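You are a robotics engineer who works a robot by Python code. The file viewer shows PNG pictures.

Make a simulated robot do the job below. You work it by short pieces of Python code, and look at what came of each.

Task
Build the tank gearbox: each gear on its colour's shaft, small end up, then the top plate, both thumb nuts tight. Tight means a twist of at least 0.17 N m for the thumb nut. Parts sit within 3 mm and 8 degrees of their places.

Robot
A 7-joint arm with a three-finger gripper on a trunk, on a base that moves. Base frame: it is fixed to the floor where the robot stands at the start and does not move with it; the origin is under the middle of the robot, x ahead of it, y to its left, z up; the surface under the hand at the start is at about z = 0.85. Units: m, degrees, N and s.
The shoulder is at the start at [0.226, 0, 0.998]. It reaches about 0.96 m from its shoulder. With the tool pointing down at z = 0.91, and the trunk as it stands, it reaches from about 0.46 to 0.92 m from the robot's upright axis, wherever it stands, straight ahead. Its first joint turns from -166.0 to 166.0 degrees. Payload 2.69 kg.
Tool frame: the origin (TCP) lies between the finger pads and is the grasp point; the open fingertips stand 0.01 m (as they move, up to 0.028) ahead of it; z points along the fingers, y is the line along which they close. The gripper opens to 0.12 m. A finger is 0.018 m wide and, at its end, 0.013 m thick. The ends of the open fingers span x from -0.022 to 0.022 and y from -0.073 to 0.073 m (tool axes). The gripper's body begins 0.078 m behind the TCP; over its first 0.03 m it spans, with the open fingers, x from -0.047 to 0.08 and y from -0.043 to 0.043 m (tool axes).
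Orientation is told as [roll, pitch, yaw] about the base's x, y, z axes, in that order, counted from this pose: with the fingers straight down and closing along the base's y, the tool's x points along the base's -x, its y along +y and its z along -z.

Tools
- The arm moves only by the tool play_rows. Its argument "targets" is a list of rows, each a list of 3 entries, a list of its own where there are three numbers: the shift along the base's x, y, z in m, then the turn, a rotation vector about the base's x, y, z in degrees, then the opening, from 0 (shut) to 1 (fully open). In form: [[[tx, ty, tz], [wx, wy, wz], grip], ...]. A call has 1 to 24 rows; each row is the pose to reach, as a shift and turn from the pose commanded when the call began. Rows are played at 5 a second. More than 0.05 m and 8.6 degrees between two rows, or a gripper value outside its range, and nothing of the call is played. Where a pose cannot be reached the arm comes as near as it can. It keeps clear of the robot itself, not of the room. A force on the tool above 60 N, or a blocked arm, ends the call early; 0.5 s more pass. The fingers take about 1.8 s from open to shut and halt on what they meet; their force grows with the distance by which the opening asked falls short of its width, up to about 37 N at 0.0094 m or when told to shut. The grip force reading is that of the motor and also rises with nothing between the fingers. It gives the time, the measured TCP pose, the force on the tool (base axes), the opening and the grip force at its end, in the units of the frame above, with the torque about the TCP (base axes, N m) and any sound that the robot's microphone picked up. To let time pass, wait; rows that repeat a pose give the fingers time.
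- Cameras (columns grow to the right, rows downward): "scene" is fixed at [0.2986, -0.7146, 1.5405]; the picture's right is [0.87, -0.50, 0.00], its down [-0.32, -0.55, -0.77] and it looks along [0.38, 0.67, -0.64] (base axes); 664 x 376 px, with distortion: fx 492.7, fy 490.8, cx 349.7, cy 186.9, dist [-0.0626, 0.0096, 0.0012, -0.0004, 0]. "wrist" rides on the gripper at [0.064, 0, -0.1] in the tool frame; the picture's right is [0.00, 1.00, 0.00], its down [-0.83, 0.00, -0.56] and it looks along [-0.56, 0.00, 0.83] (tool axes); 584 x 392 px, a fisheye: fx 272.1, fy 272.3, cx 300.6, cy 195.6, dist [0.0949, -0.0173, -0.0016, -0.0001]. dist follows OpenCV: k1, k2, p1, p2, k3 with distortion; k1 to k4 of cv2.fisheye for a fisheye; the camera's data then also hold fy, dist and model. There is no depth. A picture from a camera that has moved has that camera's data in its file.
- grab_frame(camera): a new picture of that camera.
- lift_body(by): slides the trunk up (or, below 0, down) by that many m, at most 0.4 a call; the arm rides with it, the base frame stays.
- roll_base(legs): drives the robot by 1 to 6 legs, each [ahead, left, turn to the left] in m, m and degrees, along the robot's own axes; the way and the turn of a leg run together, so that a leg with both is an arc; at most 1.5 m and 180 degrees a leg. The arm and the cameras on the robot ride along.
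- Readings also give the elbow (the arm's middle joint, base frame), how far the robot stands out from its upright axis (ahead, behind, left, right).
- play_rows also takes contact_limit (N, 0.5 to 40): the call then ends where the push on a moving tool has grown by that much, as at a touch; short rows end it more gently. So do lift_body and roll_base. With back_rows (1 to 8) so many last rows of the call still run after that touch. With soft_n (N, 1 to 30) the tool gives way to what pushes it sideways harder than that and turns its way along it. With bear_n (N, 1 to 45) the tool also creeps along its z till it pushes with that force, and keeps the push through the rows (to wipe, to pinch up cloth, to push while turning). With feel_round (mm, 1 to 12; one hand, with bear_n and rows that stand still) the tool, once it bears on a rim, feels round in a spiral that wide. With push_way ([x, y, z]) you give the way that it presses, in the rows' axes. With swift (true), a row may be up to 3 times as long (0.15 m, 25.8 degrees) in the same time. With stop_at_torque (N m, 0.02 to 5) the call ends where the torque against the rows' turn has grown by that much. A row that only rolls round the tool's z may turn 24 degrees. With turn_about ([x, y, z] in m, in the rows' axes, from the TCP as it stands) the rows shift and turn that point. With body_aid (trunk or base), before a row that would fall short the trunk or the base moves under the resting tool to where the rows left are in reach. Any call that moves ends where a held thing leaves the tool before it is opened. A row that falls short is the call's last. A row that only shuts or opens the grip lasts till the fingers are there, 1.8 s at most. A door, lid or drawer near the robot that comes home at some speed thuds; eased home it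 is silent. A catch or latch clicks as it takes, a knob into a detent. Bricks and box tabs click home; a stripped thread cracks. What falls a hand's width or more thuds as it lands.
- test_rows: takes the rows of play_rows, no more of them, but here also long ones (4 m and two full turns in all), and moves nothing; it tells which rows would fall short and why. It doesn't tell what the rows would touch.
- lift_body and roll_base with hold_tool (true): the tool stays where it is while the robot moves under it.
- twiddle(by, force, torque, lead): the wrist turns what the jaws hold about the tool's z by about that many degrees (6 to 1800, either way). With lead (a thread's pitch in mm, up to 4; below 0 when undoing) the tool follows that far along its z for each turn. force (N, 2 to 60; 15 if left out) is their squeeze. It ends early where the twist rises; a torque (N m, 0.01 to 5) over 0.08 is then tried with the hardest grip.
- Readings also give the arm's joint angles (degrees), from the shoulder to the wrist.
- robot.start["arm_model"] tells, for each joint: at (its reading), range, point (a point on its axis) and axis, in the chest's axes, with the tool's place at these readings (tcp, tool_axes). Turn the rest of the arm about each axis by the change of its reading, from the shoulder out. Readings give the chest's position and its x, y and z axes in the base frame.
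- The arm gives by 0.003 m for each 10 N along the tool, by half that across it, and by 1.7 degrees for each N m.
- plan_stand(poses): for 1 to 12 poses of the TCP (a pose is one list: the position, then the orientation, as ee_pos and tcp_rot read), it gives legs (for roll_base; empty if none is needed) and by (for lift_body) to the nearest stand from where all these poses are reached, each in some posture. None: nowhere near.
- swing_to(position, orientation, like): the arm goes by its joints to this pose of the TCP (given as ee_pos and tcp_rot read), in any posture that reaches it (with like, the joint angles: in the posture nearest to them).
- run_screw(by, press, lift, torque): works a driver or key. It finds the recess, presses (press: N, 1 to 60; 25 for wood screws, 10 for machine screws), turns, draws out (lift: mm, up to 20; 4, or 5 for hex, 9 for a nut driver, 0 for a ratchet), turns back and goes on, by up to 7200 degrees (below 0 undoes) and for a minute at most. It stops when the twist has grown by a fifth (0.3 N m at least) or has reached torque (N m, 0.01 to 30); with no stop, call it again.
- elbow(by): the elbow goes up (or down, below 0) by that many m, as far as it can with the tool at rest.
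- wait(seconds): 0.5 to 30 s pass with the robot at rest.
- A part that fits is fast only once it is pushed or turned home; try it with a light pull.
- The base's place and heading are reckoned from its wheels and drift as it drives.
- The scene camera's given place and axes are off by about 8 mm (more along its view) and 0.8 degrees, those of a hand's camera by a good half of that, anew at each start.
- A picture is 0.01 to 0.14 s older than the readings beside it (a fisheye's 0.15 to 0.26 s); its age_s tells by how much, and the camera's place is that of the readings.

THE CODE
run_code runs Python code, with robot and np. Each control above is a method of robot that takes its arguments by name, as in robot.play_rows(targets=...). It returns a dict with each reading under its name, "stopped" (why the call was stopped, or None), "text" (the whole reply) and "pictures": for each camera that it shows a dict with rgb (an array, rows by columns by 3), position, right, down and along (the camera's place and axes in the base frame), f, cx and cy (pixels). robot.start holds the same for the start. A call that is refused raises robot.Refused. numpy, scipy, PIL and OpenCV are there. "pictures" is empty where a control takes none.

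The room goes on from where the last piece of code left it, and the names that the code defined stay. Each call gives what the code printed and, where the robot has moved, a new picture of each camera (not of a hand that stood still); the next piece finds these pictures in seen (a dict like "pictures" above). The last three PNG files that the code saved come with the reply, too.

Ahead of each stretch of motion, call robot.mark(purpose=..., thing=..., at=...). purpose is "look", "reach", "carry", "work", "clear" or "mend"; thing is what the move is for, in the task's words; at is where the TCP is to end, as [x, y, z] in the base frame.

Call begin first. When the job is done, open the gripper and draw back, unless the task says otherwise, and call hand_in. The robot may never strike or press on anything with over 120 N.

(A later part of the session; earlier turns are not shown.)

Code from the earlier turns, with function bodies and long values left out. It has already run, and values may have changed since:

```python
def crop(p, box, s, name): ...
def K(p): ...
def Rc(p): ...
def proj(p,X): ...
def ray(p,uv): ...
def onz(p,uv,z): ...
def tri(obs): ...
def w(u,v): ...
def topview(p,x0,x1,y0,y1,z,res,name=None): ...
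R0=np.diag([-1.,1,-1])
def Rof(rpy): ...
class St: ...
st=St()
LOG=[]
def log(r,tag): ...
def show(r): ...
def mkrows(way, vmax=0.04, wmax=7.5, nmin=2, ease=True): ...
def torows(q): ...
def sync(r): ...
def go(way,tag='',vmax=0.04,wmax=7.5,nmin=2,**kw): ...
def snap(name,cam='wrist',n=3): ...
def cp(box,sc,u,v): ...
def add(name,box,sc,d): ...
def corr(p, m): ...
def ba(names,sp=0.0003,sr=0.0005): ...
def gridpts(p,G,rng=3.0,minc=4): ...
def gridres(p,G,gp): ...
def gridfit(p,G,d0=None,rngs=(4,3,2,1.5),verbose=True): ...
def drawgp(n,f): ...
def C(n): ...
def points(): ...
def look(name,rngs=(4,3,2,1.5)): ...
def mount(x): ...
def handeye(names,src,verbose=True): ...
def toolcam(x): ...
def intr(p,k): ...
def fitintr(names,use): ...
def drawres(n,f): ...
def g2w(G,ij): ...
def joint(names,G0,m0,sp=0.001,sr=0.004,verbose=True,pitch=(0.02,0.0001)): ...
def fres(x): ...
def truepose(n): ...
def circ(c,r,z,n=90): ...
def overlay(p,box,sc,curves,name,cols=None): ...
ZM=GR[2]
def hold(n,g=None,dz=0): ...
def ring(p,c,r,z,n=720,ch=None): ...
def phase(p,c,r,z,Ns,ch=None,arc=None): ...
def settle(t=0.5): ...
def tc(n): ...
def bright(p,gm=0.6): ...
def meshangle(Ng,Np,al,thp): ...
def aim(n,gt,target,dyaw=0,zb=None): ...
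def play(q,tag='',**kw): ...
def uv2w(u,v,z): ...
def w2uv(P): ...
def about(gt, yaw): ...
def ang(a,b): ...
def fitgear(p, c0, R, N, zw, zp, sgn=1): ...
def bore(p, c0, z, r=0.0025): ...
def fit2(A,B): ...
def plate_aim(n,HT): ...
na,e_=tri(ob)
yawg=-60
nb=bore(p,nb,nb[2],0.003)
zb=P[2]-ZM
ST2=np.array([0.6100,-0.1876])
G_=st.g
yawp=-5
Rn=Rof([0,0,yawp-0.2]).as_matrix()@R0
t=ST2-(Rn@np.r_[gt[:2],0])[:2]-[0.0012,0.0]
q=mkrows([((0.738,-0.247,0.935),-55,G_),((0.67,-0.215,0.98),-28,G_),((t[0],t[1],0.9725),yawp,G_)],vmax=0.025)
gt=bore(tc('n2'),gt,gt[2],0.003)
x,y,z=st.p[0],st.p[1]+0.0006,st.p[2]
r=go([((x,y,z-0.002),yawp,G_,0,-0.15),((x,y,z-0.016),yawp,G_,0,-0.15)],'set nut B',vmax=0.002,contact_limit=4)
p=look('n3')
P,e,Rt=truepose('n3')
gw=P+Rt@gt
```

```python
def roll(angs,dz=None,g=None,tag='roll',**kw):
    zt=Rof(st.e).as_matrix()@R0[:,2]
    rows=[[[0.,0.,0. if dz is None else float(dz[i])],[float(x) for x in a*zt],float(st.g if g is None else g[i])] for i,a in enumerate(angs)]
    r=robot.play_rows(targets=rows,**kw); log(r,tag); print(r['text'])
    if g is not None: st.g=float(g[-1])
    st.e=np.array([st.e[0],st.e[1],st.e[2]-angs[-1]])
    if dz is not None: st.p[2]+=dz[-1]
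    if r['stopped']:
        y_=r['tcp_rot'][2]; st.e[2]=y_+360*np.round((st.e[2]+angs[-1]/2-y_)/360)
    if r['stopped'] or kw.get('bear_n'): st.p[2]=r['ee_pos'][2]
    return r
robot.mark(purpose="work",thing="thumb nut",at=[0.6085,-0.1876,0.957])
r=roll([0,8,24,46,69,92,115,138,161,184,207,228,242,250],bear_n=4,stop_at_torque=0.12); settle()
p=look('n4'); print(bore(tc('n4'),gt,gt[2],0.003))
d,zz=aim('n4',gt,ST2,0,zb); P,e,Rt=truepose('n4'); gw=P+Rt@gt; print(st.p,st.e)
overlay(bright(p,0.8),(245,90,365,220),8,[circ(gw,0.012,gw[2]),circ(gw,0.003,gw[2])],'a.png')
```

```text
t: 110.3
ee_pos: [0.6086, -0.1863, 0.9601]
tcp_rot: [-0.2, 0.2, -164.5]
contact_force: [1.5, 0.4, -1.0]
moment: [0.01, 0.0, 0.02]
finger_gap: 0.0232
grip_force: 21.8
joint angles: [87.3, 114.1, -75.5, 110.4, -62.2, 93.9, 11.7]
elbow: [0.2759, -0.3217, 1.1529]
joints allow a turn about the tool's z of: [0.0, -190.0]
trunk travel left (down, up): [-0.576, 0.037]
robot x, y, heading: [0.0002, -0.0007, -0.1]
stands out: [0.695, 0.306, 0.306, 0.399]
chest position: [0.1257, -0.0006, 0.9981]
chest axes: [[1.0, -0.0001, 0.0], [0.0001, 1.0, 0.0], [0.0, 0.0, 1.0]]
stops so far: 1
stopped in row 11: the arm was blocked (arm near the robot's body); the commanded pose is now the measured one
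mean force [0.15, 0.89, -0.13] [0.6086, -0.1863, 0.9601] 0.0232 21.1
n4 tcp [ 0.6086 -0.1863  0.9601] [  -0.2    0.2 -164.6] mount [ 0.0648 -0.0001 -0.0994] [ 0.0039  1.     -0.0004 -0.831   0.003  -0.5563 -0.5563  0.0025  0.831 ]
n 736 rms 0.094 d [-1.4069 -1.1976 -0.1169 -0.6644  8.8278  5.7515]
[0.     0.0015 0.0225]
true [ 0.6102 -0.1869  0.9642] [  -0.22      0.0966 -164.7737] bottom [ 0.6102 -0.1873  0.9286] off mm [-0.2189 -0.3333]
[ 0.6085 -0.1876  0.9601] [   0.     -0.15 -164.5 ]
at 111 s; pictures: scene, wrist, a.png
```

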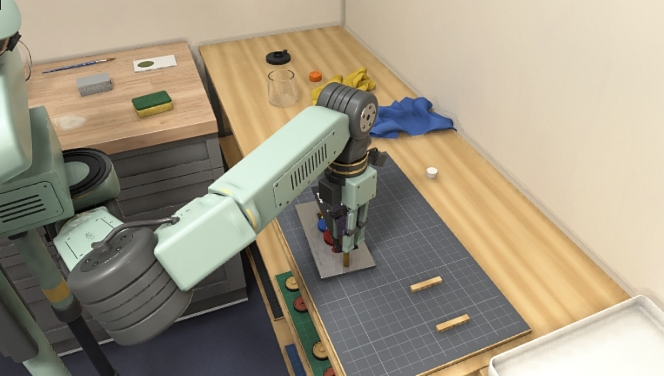

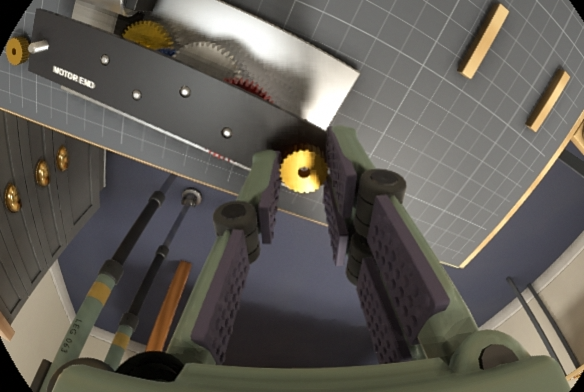

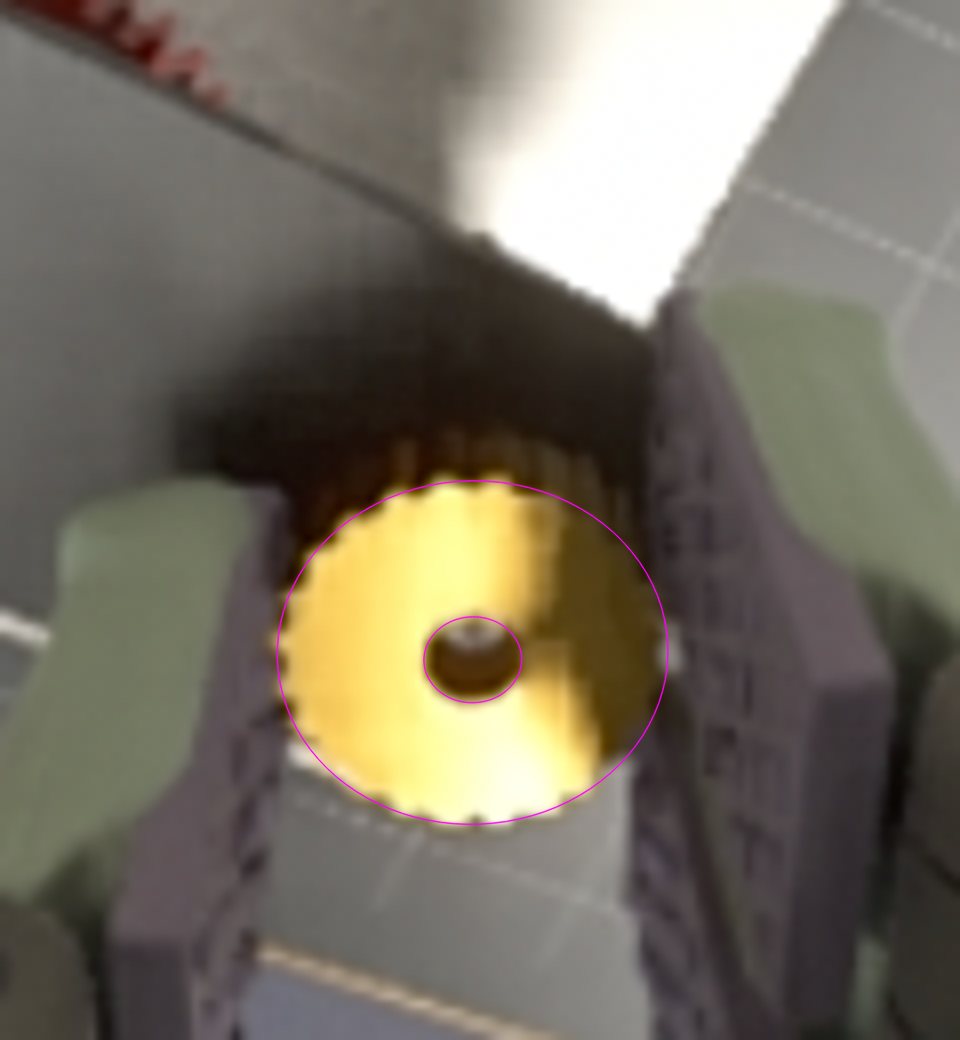

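```python
sync(st.last); print(st.p,st.e)
r=play(hold(1,0.265),'open')
q=mkrows([((0.6085,-0.1876,0.9590),-35,0.265)],wmax=8.3); print(len(q), robot.test_rows(targets=torows(q))['text'])
r=play(q,'wind back'); settle(); print(r['text'])
p=look('n5'); P,e,Rt=truepose('n5'); print(P,e)
def nutfit(p,c,z0,r=0.012):
    # height of the nut's top, taking its axis at c: match the bore's dark centre
    b=bore(p,np.r_[c,z0],z0,0.003); o=np.array(p['position']); v=b-o; t=np.dot(c-o[:2],v[:2])/np.dot(v[:2],v[:2]); return o+t*v
overlay(bright(p,0.8),(245,90,365,220),8,[circ(ST2,0.012,0.9417),circ(ST2,0.003,0.9417)],'a.png')
```

```text
[ 0.6086 -0.1863  0.9601] [  -0.2    0.2 -164.6]
log 73 open
{'t': 111.4, 'ee_pos': [0.6086, -0.1863, 0.9601], 'tcp_rot': [-0.2, 0.1, -164.6], 'contact_force': [0.5, 0.8, 0.0], 'moment': [0.01, 0.01, 0.01], 'finger_gap': 0.0319, 'grip_force': 0.1, 'joint angles': [87.3, 114.1, -75.5, 110.4, -62.3, 93.9, 11.8], 'stopped': None}
18 every row is in reach
log 74 wind back
{'t': 115.4, 'ee_pos': [0.6096, -0.1885, 0.9591], 'tcp_rot': [0.0, 0.1, -34.9], 'contact_force': [0.1, 0.4, 0.8], 'moment': [-0.01, 0.02, 0.0], 'finger_gap': 0.0322, 'grip_force': 0.1, 'joint angles': [84.4, 105.6, -70.7, 110.2, -68.2, 102.0, -114.3], 'stopped': None}
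mean force [0.16, 0.12, 0.07] [0.6095, -0.1885, 0.959] 0.0322 0.1
t: 115.4
ee_pos: [0.6096, -0.1885, 0.9591]
tcp_rot: [0.0, 0.1, -34.9]
contact_force: [0.1, 0.4, 0.8]
moment: [-0.01, 0.02, 0.0]
finger_gap: 0.0322
grip_force: 0.1
joint angles: [84.4, 105.6, -70.7, 110.2, -68.2, 102.0, -114.3]
elbow: [0.2938, -0.3379, 1.1069]
joints allow a turn about the tool's z of: [40.0, -60.0]
trunk travel left (down, up): [-0.576, 0.037]
robot x, y, heading: [0.0002, -0.0007, -0.1]
stands out: [0.66, 0.306, 0.306, 0.411]
chest position: [0.1257, -0.0006, 0.9984]
chest axes: [[1.0, 0.0, 0.0], [0.0, 1.0, 0.0], [0.0, 0.0, 1.0]]
stops so far: 1
n5 tcp [ 0.6095 -0.1885  0.959 ] [  0.    0.2 -35. ] mount [ 0.0649  0.0006 -0.0996] [ 0.0047  1.      0.0015 -0.8302  0.0047 -0.5574 -0.5574  0.0014  0.8303]
n 1365 rms 0.111 d [-2.5483 -0.1485  1.7158 -0.0911  9.1669  7.5798]
[ 0.6102 -0.1884  0.9624] [ -0.0509   0.0527 -35.2025]
at 116 s; pictures: scene, wrist, a.png
```

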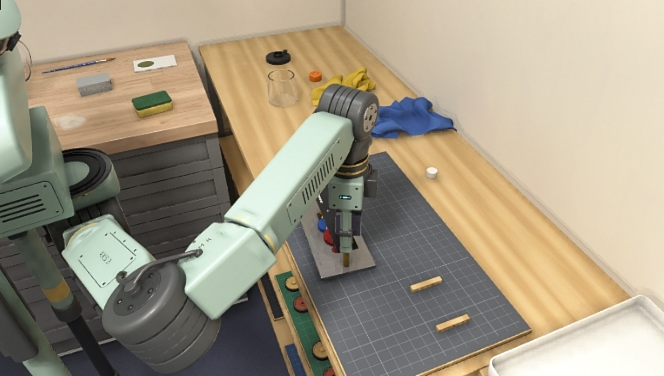

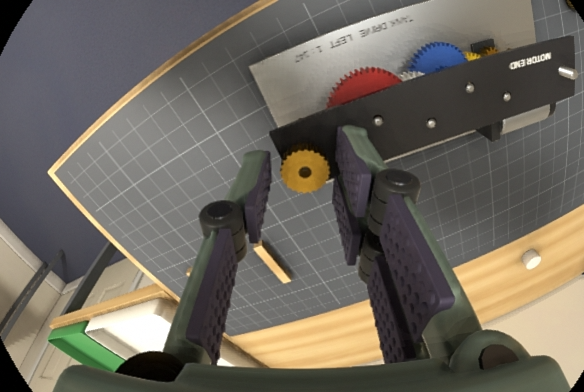

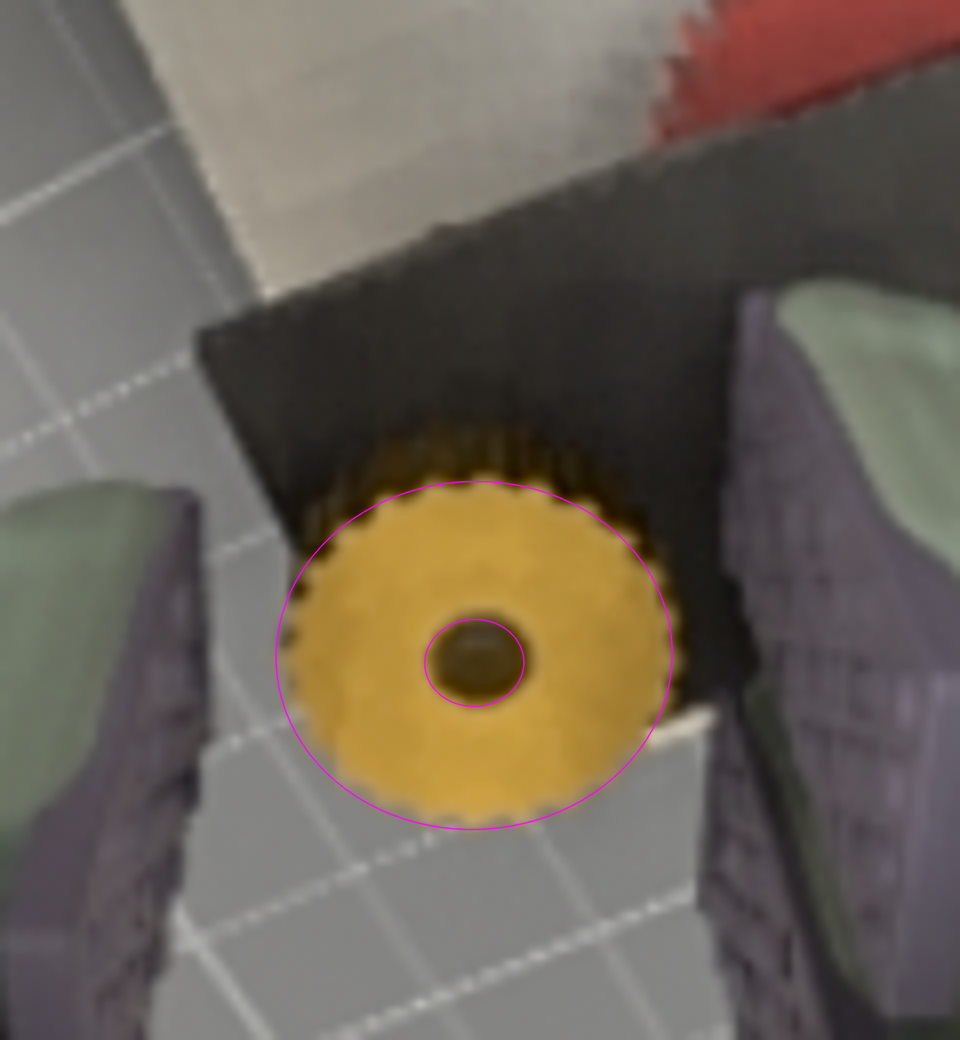

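```python
ST2=np.array([0.6102,-0.1873]); print('top',nutfit(p,ST2,0.9417))
r=play(np.array([np.r_[st.p+[0,0.0006,0],st.e,st.g]]),'centre')
r=robot.twiddle(by=720,force=15,torque=0.24,lead=1.0); log(r,'twiddle'); print(r['text']); settle(); sync(st.last)
p=look('n6'); P,e,Rt=truepose('n6'); print(P,e); nt=nutfit(p,ST2,0.940); print('top',nt)
overlay(bright(p,0.8),(245,90,365,220),8,[circ(ST2,0.012,nt[2]),circ(ST2,0.003,nt[2])],'a.png')
```

```text
top [ 0.6102 -0.1872  0.9413]
log 76 centre
{'t': 116.5, 'ee_pos': [0.6084, -0.1867, 0.9585], 'tcp_rot': [-0.1, 0.1, -35.2], 'contact_force': [1.2, 0.1, -0.8], 'moment': [0.0, -0.02, -0.04], 'finger_gap': 0.032, 'grip_force': 0.1, 'joint angles': [84.4, 105.7, -70.7, 110.4, -68.1, 101.9, -113.9], 'stopped': None}
t: 177.5
ee_pos: [0.6089, -0.1874, 0.9582]
tcp_rot: [0.5, 0.7, -66.1]
contact_force: [-0.4, 0.2, 0.3]
mean force: [0.23, 0.09, 0.27]
moment: [0.0, -0.02, 0.02]
finger_gap: 0.0348
grip_force: 0.1
joint angles: [81.9, 98.5, -65.7, 110.1, -72.0, 108.8, -80.7]
elbow: [0.309, -0.3452, 1.0646]
trunk travel left (down, up): [-0.574, 0.039]
robot x, y, heading: [0.0002, -0.0007, -0.1]
stands out: [0.658, 0.306, 0.306, 0.413]
chest position: [0.1262, 0.0001, 0.9961]
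chest axes: [[1.0, 0.0, 0.0], [0.0, 1.0, 0.0], [0.0, 0.0, 1.0]]
stops so far: 1
fingers rolled: 510.0
strokes: 9
mean force [0.24, -0.23, 0.27] [0.6089, -0.1874, 0.9582] 0.0348 0.0
n6 tcp [ 0.6089 -0.1874  0.9582] [  0.5   0.7 -66.1] mount [ 0.0655 -0.0006 -0.0999] [ 0.0073  1.      0.0003 -0.8312  0.0062 -0.5559 -0.5559  0.0039  0.8312]
n 1144 rms 0.099 d [-1.6022  0.3097  2.1518  1.688   8.7408  6.6319]
[ 0.6094 -0.1874  0.9616] [  0.4681   0.7536 -66.1206]
top [ 0.6101 -0.1873  0.9401]
at 178 s; pictures: scene, wrist, a.png
```

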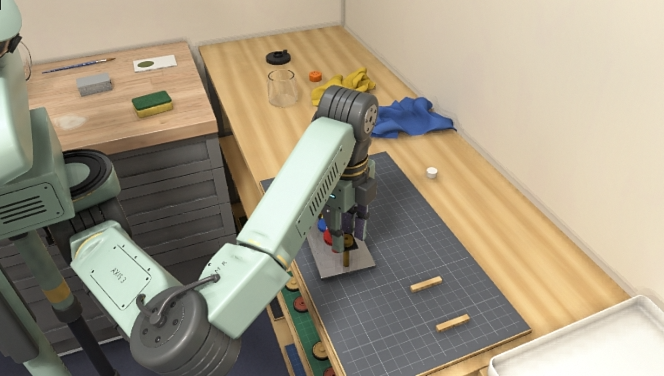

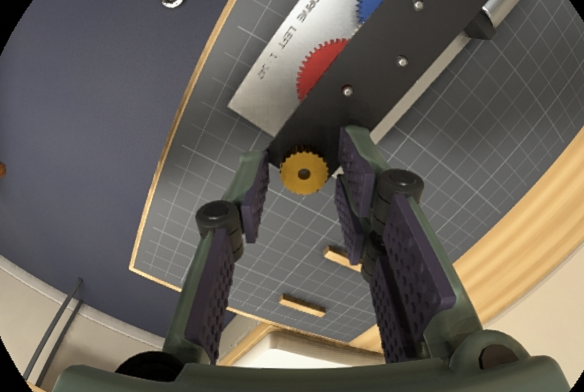

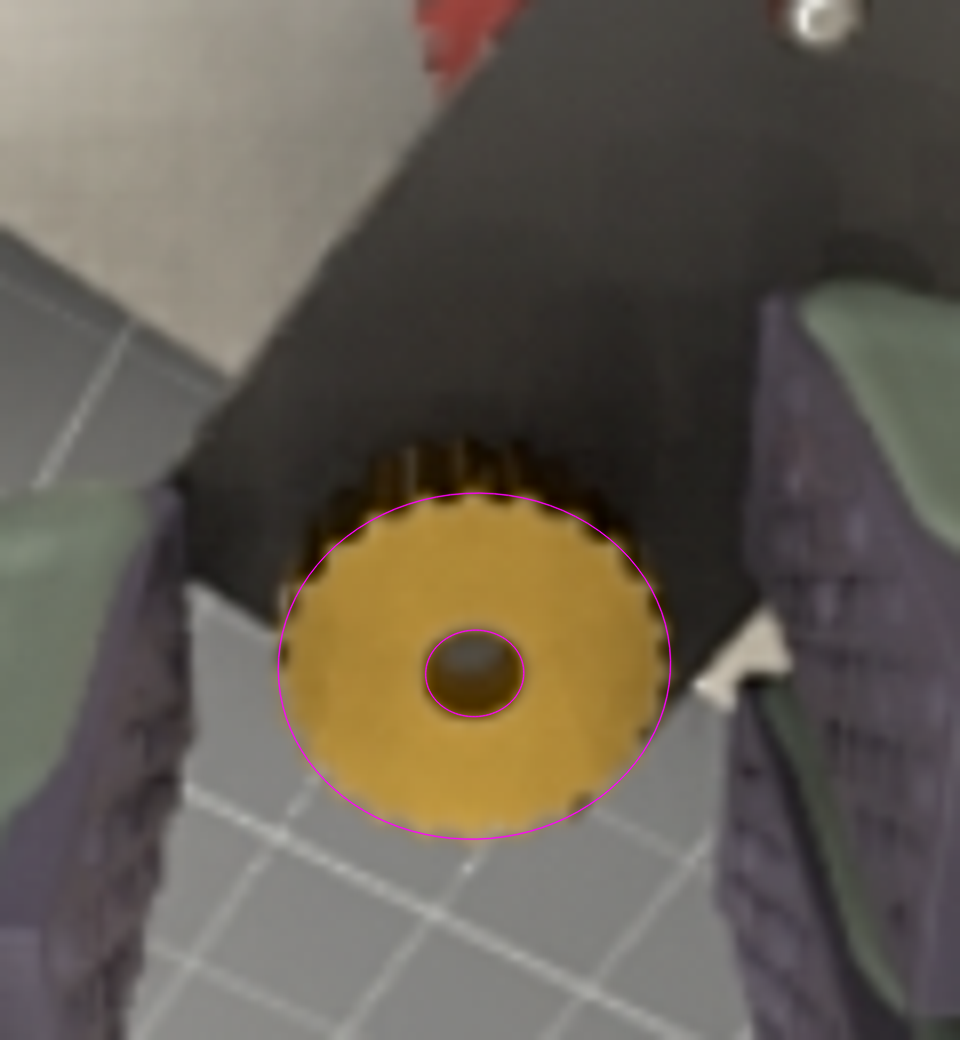

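```python
def tr(angs):
    zt=Rof(st.e).as_matrix()@R0[:,2]
    return robot.test_rows(targets=[[[0.,0,0],[float(x) for x in a*zt],st.g] for a in angs])['text']
st.g=0.29
print(tr(np.arange(1,13)*20)); print(tr(-np.arange(1,7)*20)); print(tr([-20,-40,-60,-80,-60,-40,-20,0,20,40,60,80,100,120,140,160,180,200,220,240]))
for i in (69,71,74): print(LOG[i]['tag'],LOG[i]['r']['joint angles'],LOG[i]['r']['elbow'])
```

```text
every row is in reach
would fall short: row 5, 6 (row 5: joint 6, 7 at its end (1 is at the shoulder); short by 0.001 m and 6.0 degrees; another posture of the arm reaches the last pose; with body_aid the robot looks for a place from which the rows are in reach)
every row is in reach
set nut B [84.5, 105.8, -70.3, 110.4, -68.2, 102.0, -143.9] [0.2916, -0.3372, 1.1109]
roll [87.3, 114.1, -75.5, 110.4, -62.2, 93.9, 11.7] [0.2759, -0.3217, 1.1529]
wind back [84.4, 105.6, -70.7, 110.2, -68.2, 102.0, -114.3] [0.2938, -0.3379, 1.1069]
at 178 s; pictures: scene, wrist
```

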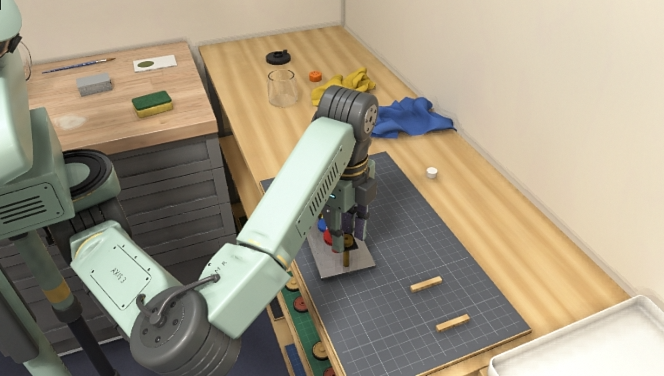

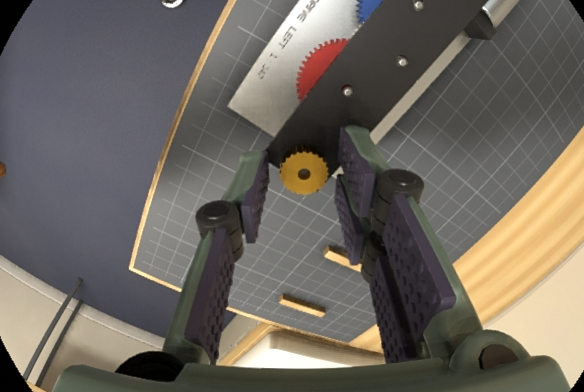

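```python
q=mkrows([(st.p+[0.0006,0.0001,-0.0006],-20,0.29)],wmax=8.3)
r=play(q,'wind back'); settle()
p=look('n7'); P,e,Rt=truepose('n7'); print(P,e,st.p); print(st.last['text'])
```

```text
log 79 wind back
{'t': 179.9, 'ee_pos': [0.6093, -0.1862, 0.9584], 'tcp_rot': [0.1, -0.2, -19.7], 'contact_force': [0.6, 0.0, 0.3], 'moment': [0.02, -0.04, 0.01], 'finger_gap': 0.0348, 'grip_force': 0.0, 'joint angles': [84.4, 105.2, -70.2, 110.5, -68.6, 102.2, -129.2], 'stopped': None}
mean force [-0.06, 0.44, -0.11] [0.6093, -0.1863, 0.9585] 0.0348 0.0
n7 tcp [ 0.6093 -0.1863  0.9585] [ -0.1  -0.3 -19.8] mount [ 0.0637 -0.     -0.099 ] [ 0.005   1.     -0.0007 -0.8323  0.0038 -0.5543 -0.5542  0.0034  0.8323]
n 1524 rms 0.127 d [-3.849  -0.5138  1.5238 -1.7168  9.7781  6.7166]
[ 0.6099 -0.1877  0.9612] [ -0.0209  -0.3246 -19.9251] [ 0.6095 -0.1873  0.9576]
t: 180.4
ee_pos: [0.6093, -0.1863, 0.9585]
tcp_rot: [-0.1, -0.3, -19.8]
contact_force: [1.0, 0.2, 0.7]
mean force: [-0.06, 0.44, -0.11]
moment: [0.01, 0.01, 0.0]
finger_gap: 0.0348
grip_force: 0.0
joint angles: [84.3, 105.2, -70.2, 110.5, -68.6, 102.2, -129.1]
elbow: [0.2941, -0.3413, 1.1035]
trunk travel left (down, up): [-0.574, 0.039]
robot x, y, heading: [0.0002, -0.0007, -0.1]
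stands out: [0.659, 0.306, 0.306, 0.412]
chest position: [0.1262, 0.0001, 0.9965]
chest axes: [[1.0, 0.0, 0.0], [0.0, 1.0, 0.0], [0.0, 0.0, 1.0]]
stops so far: 1
at 180 s; pictures: scene, wrist
```

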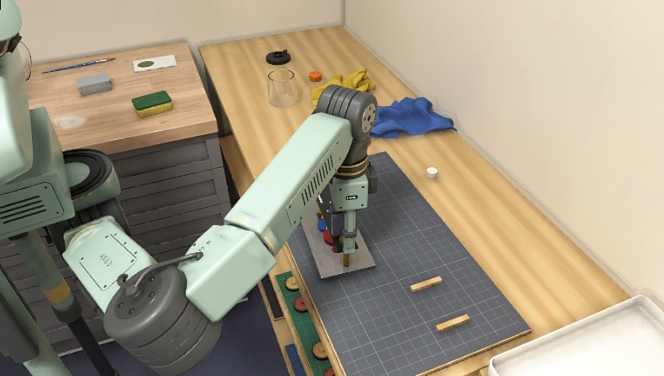

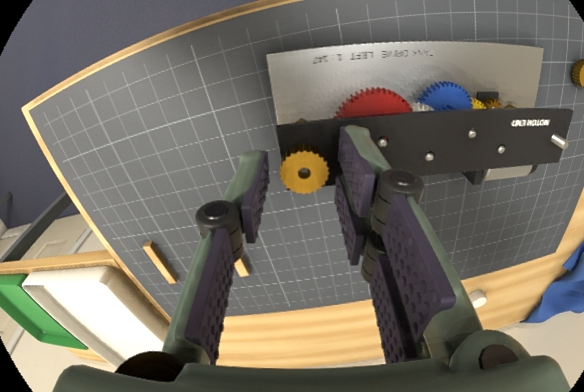

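```python
print(tr(np.arange(1,13)*23.)); print(tr(np.arange(1,9)*23.))
```

```text
every row is in reach
every row is in reach
at 180 s; pictures: scene, wrist
```

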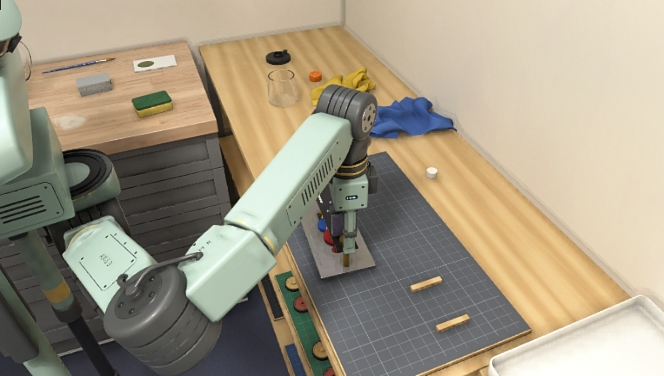

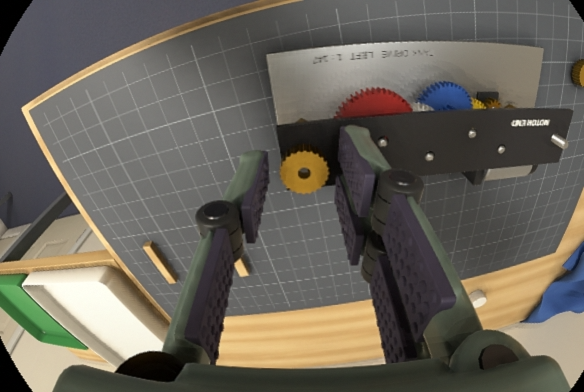

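```python
def sang(total,step=23.5):
    n=int(np.ceil(abs(total)/step))+1
    while True:
        v=np.minimum(1,np.minimum(np.arange(n)+1,n-np.arange(n))/2.); a=np.cumsum(v)/v.sum()*total
        if np.abs(np.diff(np.r_[0,a])).max()<=step: return a
        n+=1
r=play(hold(1,0.155),'grip')
a=sang(250)
try: r=roll(a,dz=-a/360*0.001,stop_at_torque=0.1)
except robot.Refused as ex:
    print('refused',ex); r=roll(a,stop_at_torque=0.1)
```

```text
log 81 grip
{'t': 181.2, 'ee_pos': [0.6093, -0.1863, 0.9585], 'tcp_rot': [-0.1, -0.3, -19.8], 'contact_force': [0.0, -0.6, 0.0], 'moment': [-0.03, -0.04, -0.03], 'finger_gap': 0.0231, 'grip_force': 13.7, 'joint angles': [84.3, 105.2, -70.2, 110.5, -68.6, 102.2, -129.0], 'stopped': None}
t: 184.0
ee_pos: [0.609, -0.186, 0.9567]
tcp_rot: [-0.4, 0.0, 90.4]
contact_force: [1.9, 1.9, 0.8]
moment: [0.03, 0.01, 0.02]
finger_gap: 0.0231
grip_force: 13.3
joint angles: [87.2, 113.5, -75.4, 110.7, -63.0, 94.0, 117.3]
elbow: [0.2733, -0.3216, 1.1475]
joints allow a turn about the tool's z of: [0.0, -290.0]
trunk travel left (down, up): [-0.574, 0.039]
robot x, y, heading: [0.0002, -0.0007, -0.1]
stands out: [0.657, 0.306, 0.306, 0.4]
chest position: [0.1264, 0.0005, 0.9975]
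chest axes: [[1.0, 0.0002, -0.0001], [-0.0002, 1.0, -0.0001], [0.0001, 0.0001, 1.0]]
stops so far: 1
at 184 s; pictures: scene, wrist
```

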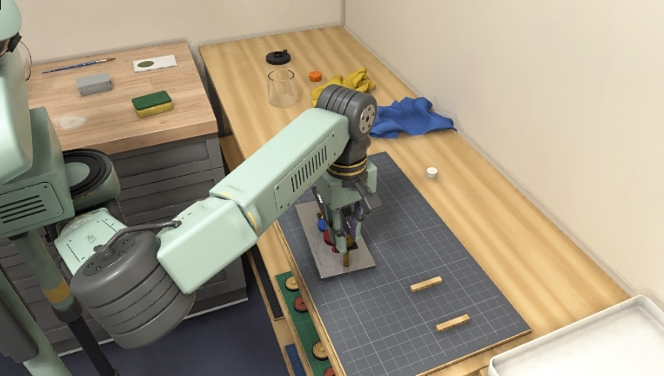

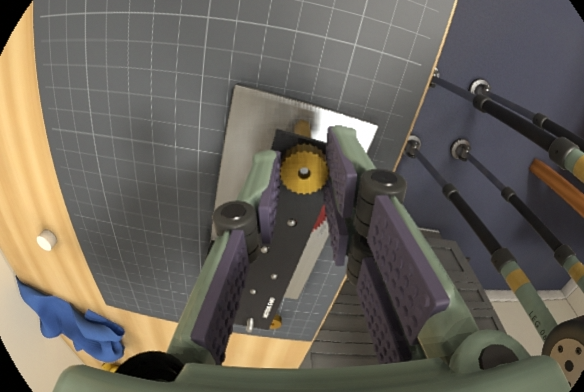

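```python
def stroke(back,fwd,step=23.5,g=0.155,tq=0.1):
    play(hold(1,0.27),'open')
    r=roll(sang(-back),tag='wind back'); assert not r['stopped']
    play(hold(1,g),'grip')
    a=sang(fwd,step); return roll(a,dz=-a/360*0.001,stop_at_torque=tq)
import io,contextlib
def quiet(f,*a,**k):
    with contextlib.redirect_stdout(io.StringIO()): r=f(*a,**k)
    show(r); return r
r=quiet(stroke,250,250)
p=look('n8'); P,e,Rt=truepose('n8'); print(P,e,st.p,st.e); nt=nutfit(p,ST2,0.939); print('top',nt)
overlay(bright(p,0.8),(245,90,365,220),8,[circ(ST2,0.012,nt[2]),circ(ST2,0.003,nt[2])],'a.png')
```

```text
{'t': 191.1, 'ee_pos': [0.6107, -0.1869, 0.957], 'tcp_rot': [-0.5, 0.0, 90.5], 'contact_force': [0.1, -0.3, 1.0], 'moment': [0.03, 0.01, 0.01], 'finger_gap': 0.0231, 'grip_force': 15.1, 'joint angles': [86.9, 112.3, -74.9, 110.8, -63.9, 94.9, 117.8], 'stopped': None}
n8 tcp [ 0.6107 -0.1869  0.957 ] [-0.5  0.  90.5] mount [ 0.0639  0.0004 -0.0987] [ 0.0015  1.     -0.0031 -0.8311 -0.0005 -0.5561 -0.5561  0.0035  0.8311]
n 1233 rms 0.145 d [ -5.271   -1.2349  -0.1835   1.1061  32.0186 -30.6055]
[ 0.6103 -0.1878  0.9604] [  -0.4136    0.0115 -267.3371] [ 0.6095 -0.1873  0.9562] [   0.    0. -270.]
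top [ 0.61   -0.1873  0.9403]
at 191 s; pictures: scene, wrist, a.png
```

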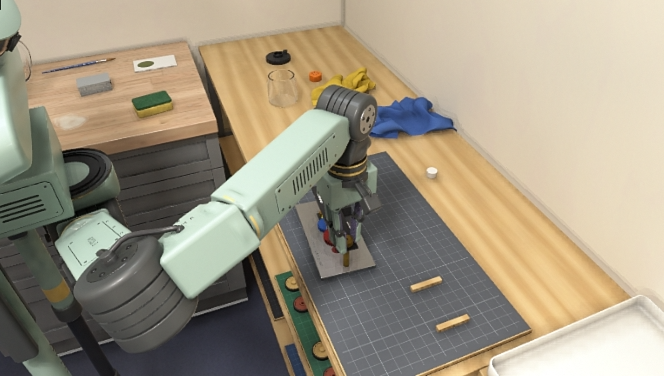

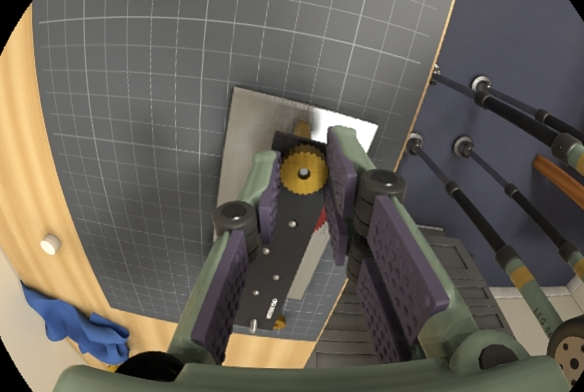

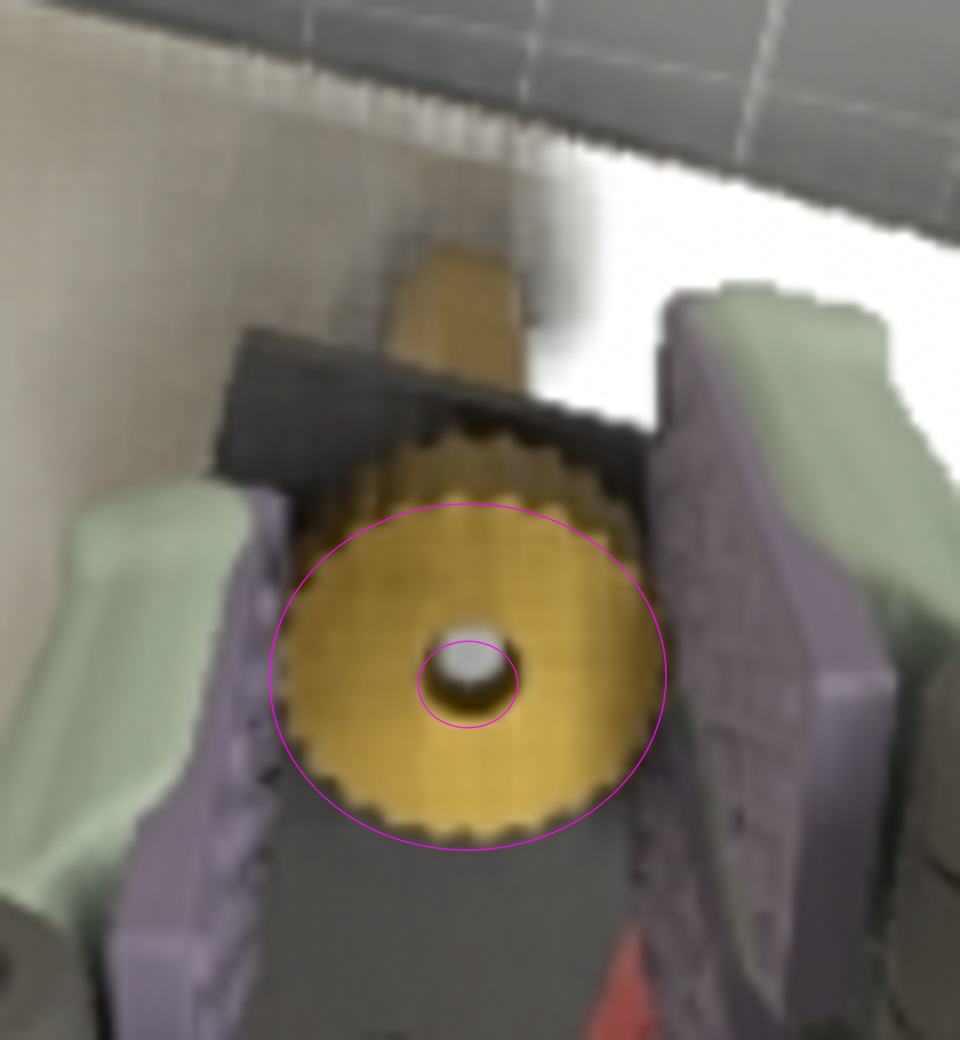

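```python
r=quiet(stroke,250,250,16)
print(st.p,st.e)
```

```text
{'t': 199.0, 'ee_pos': [0.6085, -0.1858, 0.9556], 'tcp_rot': [-0.4, 0.0, 90.4], 'contact_force': [0.6, 0.7, 0.6], 'moment': [-0.04, -0.02, 0.01], 'finger_gap': 0.0228, 'grip_force': 13.9, 'joint angles': [86.7, 111.8, -74.8, 111.0, -64.3, 95.1, 118.0], 'stopped': None}
[ 0.6095 -0.1873  0.9555] [   0.    0. -270.]
at 199 s; pictures: scene, wrist
```

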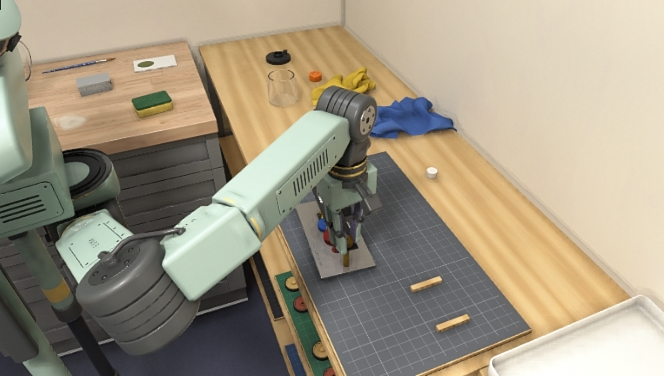

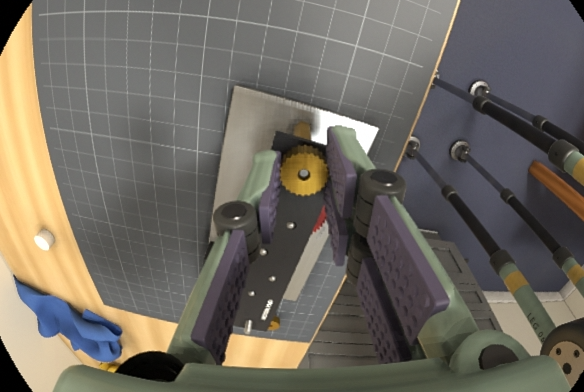

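```python
r=quiet(stroke,250,220,10,0.155,0.08); print(r['text']); r=settle(); print(r['moment'],st.p,st.e)
```

```text
{'t': 204.6, 'ee_pos': [0.6092, -0.1884, 0.9558], 'tcp_rot': [-0.1, -0.1, -50.4], 'contact_force': [0.1, -0.9, 0.1], 'moment': [0.01, -0.02, -0.1], 'finger_gap': 0.023, 'grip_force': 15.4, 'joint angles': [85.5, 108.6, -72.7, 110.6, -66.3, 98.8, -99.7], 'stopped': 'stopped in row 5: the torque grew by the amount asked; the commanded pose is now the measured one'}
t: 204.6
ee_pos: [0.6092, -0.1884, 0.9558]
tcp_rot: [-0.1, -0.1, -50.4]
contact_force: [0.1, -0.9, 0.1]
moment: [0.01, -0.02, -0.1]
finger_gap: 0.023
grip_force: 15.4
joint angles: [85.5, 108.6, -72.7, 110.6, -66.3, 98.8, -99.7]
elbow: [0.2866, -0.3349, 1.1216]
joints allow a turn about the tool's z of: [30.0, -70.0]
trunk travel left (down, up): [-0.575, 0.039]
robot x, y, heading: [0.0002, -0.0007, -0.1]
stands out: [0.659, 0.306, 0.306, 0.408]
chest position: [0.126, 0.0, 0.9972]
chest axes: [[1.0, 0.0, 0.0], [0.0, 1.0, 0.0], [0.0, 0.0, 1.0]]
stops so far: 1
stopped in row 5: the torque grew by the amount asked; the commanded pose is now the measured one
mean force [-0.09, -0.62, -0.4] [0.6092, -0.1884, 0.9558] 0.023 15.4
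[-0.02, -0.05, -0.03] [ 0.6095 -0.1873  0.9558] [  0.    0.  -50.4]
at 205 s; pictures: scene, wrist
```

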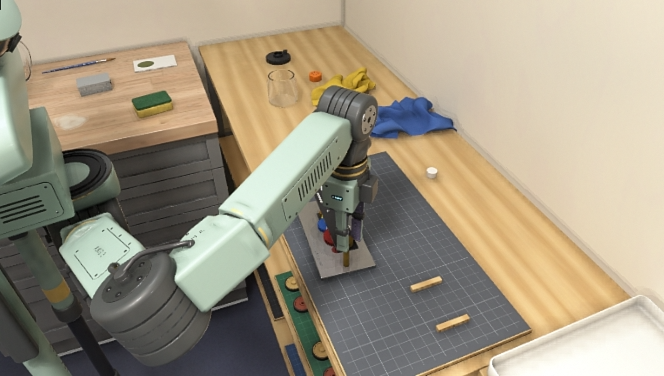

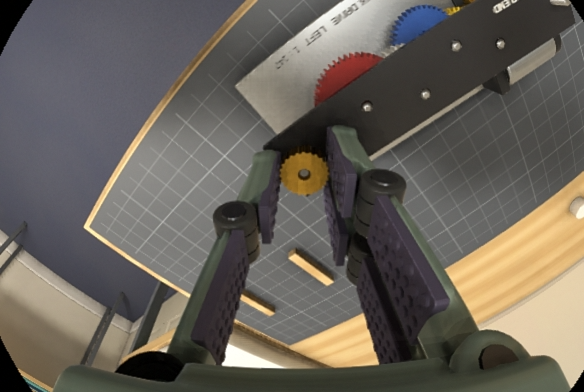

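```python
sync(st.last)
r=play(hold(1,0.08),'grip hard')
def tighten(target=0.23,nmax=12,step=3.0):
    for i in range(nmax):
        with contextlib.redirect_stdout(io.StringIO()): r=roll([step/2,step],tag='tighten')
        print(i,step,r['tcp_rot'],r['moment'],r['contact_force'],r['finger_gap'],r['grip_force'],r['stopped'],[l for l in r['text'].split('\n') if 'sound' in l or 'crack' in l])
        if r['stopped'] or abs(r['moment'][2])>=target: break
    return r
r=tighten(0.2,4,3.0)
```

```text
log 96 grip hard
{'t': 205.7, 'ee_pos': [0.6092, -0.1884, 0.9558], 'tcp_rot': [0.0, -0.1, -50.2], 'contact_force': [-0.5, -0.9, 0.8], 'moment': [0.01, 0.02, 0.06], 'finger_gap': 0.023, 'grip_force': 35.4, 'joint angles': [85.5, 108.5, -72.7, 110.6, -66.3, 98.8, -99.9], 'stopped': None}
0 3.0 [-0.2, 0.1, -52.9] [-0.09, 0.04, 0.19] [0.9, -0.1, -0.2] 0.023 36.0 None []
1 3.0 [-0.2, 0.0, -55.8] [-0.06, 0.02, 0.21] [0.7, -0.3, 0.2] 0.023 35.3 None []
at 207 s; pictures: scene, wrist
```

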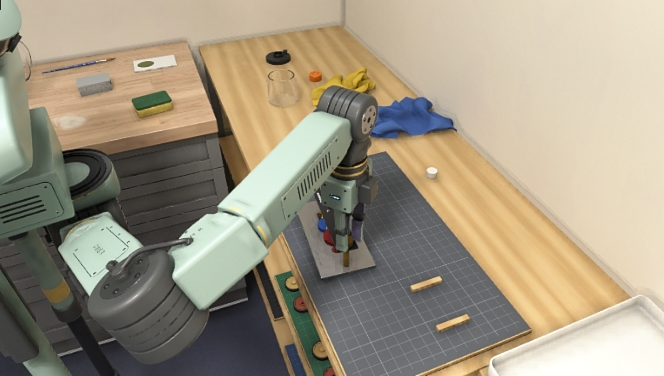

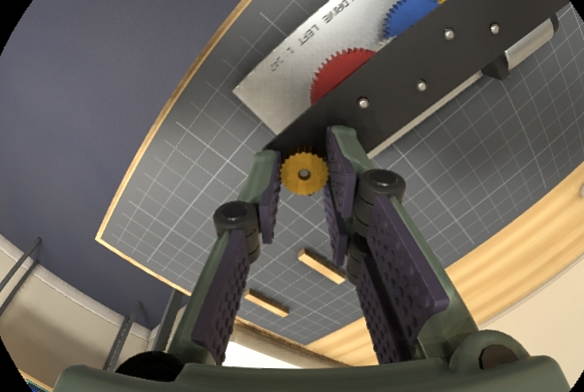

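```python
def knurl(name,c,z):
    with contextlib.redirect_stdout(io.StringIO()): p=look(name); P,e,Rt=truepose(name)
    print(name,'yaw',round(e[2],1),'knurl',phase(p,c,0.0116,z,range(20,34),[1,1,0],arc=(e[2]+180,50))); return p
r=settle(); print(r['moment']); p=knurl('n9',ST2,0.9378)
r=tighten(0.255,3,3.0)
r=settle(); print(r['moment']); p=knurl('n10',ST2,0.9378)
overlay(bright(p,0.8),(245,90,365,220),8,[circ(ST2,0.012,0.9378),circ(ST2,0.003,0.9378)],'a.png')
```

```text
mean force [0.27, 0.17, 0.61] [0.6092, -0.1884, 0.9558] 0.023 35.6
[0.08, -0.09, 0.1]
n9 yaw -56.1 knurl (24, np.float64(6.78), np.float64(33.3))
0 3.0 [-0.2, 0.0, -58.7] [-0.01, -0.02, 0.24] [0.4, -0.8, 2.6] 0.023 35.3 None []
1 3.0 [-0.1, 0.0, -61.8] [-0.05, 0.0, 0.26] [-0.1, 0.1, 0.3] 0.023 35.9 None []
mean force [0.18, -0.5, 0.26] [0.6092, -0.1884, 0.9558] 0.023 35.4
[-0.09, 0.09, 0.14]
n10 yaw -62.2 knurl (24, np.float64(2.83), np.float64(34.0))
at 209 s; pictures: scene, wrist, a.png
```

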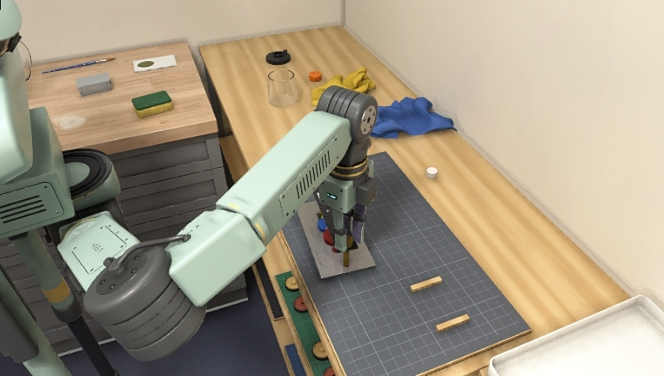

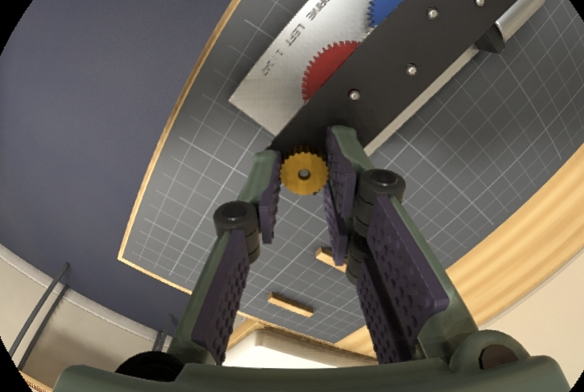

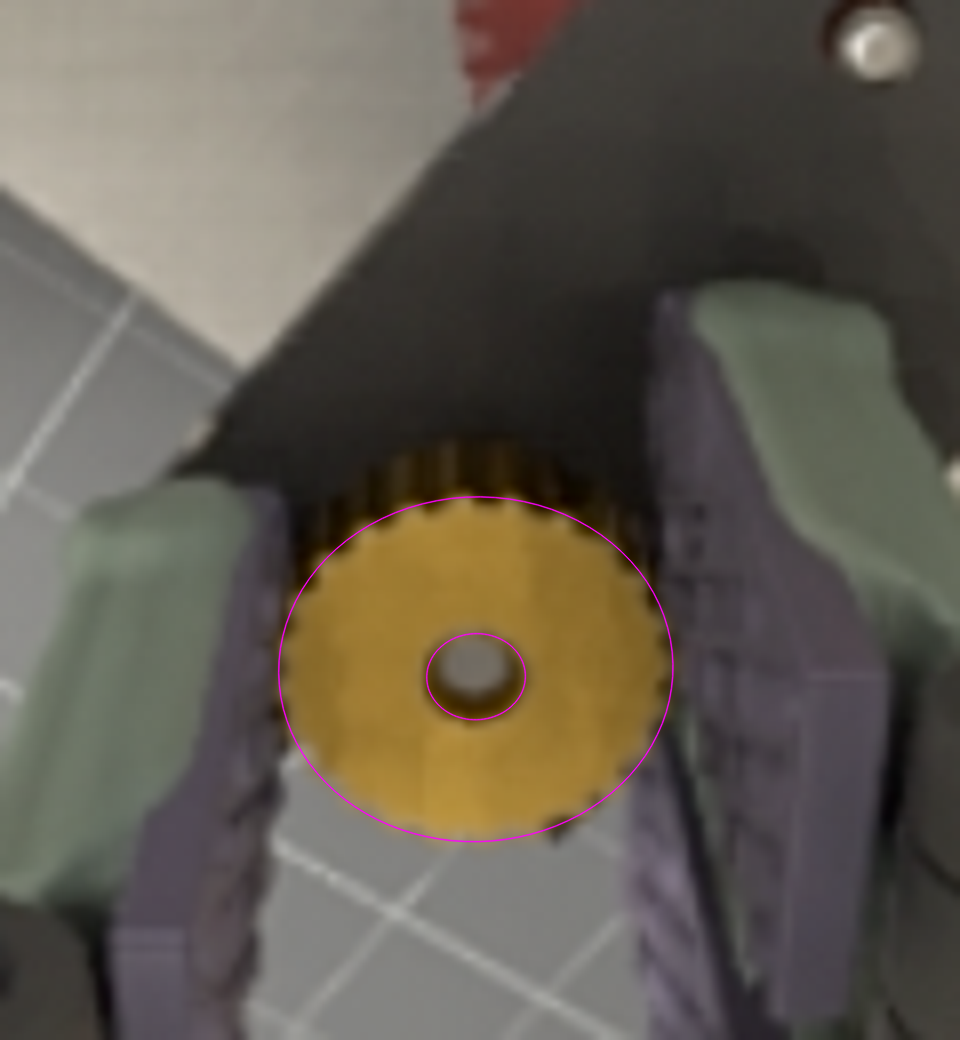

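```python
robot.mark(purpose="clear",thing="thumb nut",at=[float(st.p[0]),float(st.p[1]),0.98])
r=play(hold(1,0.29),'release nut B')
x,y,z=st.p; yw=st.e[2]; yawg=-25
robot.mark(purpose="reach",thing="second thumb nut",at=[0.6265,0.066,0.892])
r=go([((x,y+0.003,0.982),yw,0.29),((0.617,-0.09,0.99),-48,0.29),((0.625,0.04,0.975),-30,0.29),((0.6265,0.0655,0.94),yawg,0.29),((0.6265,0.066,0.912),yawg,0.29)],'over nut A',vmax=0.03); settle()
p=look('m0'); P,e,Rt=truepose('m0'); print(P,e,(P-st.p)*1000)
na=bore(p,na,0.875,0.003); print(na)
overlay(p,(245,100,365,200),9,[circ(na,0.012,na[2]),circ(na,0.012,na[2]-0.009),circ(na,0.003,na[2])],'a.png')
```

```text
log 103 release nut B
{'t': 209.9, 'ee_pos': [0.6092, -0.1884, 0.9558], 'tcp_rot': [0.0, -0.1, -62.2], 'contact_force': [0.5, -0.3, -1.1], 'moment': [-0.03, 0.03, 0.01], 'finger_gap': 0.0349, 'grip_force': 0.0, 'joint angles': [86.0, 110.1, -73.6, 110.7, -65.3, 97.3, -88.7], 'stopped': None}
log 104 over nut A
{'t': 213.0, 'ee_pos': [0.6257, 0.0679, 0.9126], 'tcp_rot': [0.0, -0.1, -24.8], 'contact_force': [-0.6, 0.5, 0.1], 'moment': [0.01, 0.02, 0.01], 'finger_gap': 0.0349, 'grip_force': 0.1, 'joint angles': [53.4, 108.6, -77.1, 118.1, -67.7, 92.1, -87.9], 'stopped': None}
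mean force [-0.26, 0.06, -0.36] [0.6259, 0.0679, 0.9127] 0.0349 0.1
m0 tcp [0.6259 0.0679 0.9127] [  0.   -0.1 -24.8] mount [ 0.0651 -0.0008 -0.0991] [ 0.0031  1.     -0.0001 -0.8313  0.0025 -0.5558 -0.5558  0.0018  0.8313]
n 711 rms 0.145 d [-1.6435  0.3036  2.1747 -0.1897  9.356   6.4351]
[0.6266 0.0677 0.9154] [  0.0155  -0.1472 -25.0359] [0.0694 1.693  3.4242]
[0.6291 0.0667 0.875 ]
at 213 s; pictures: scene, wrist, a.png
```

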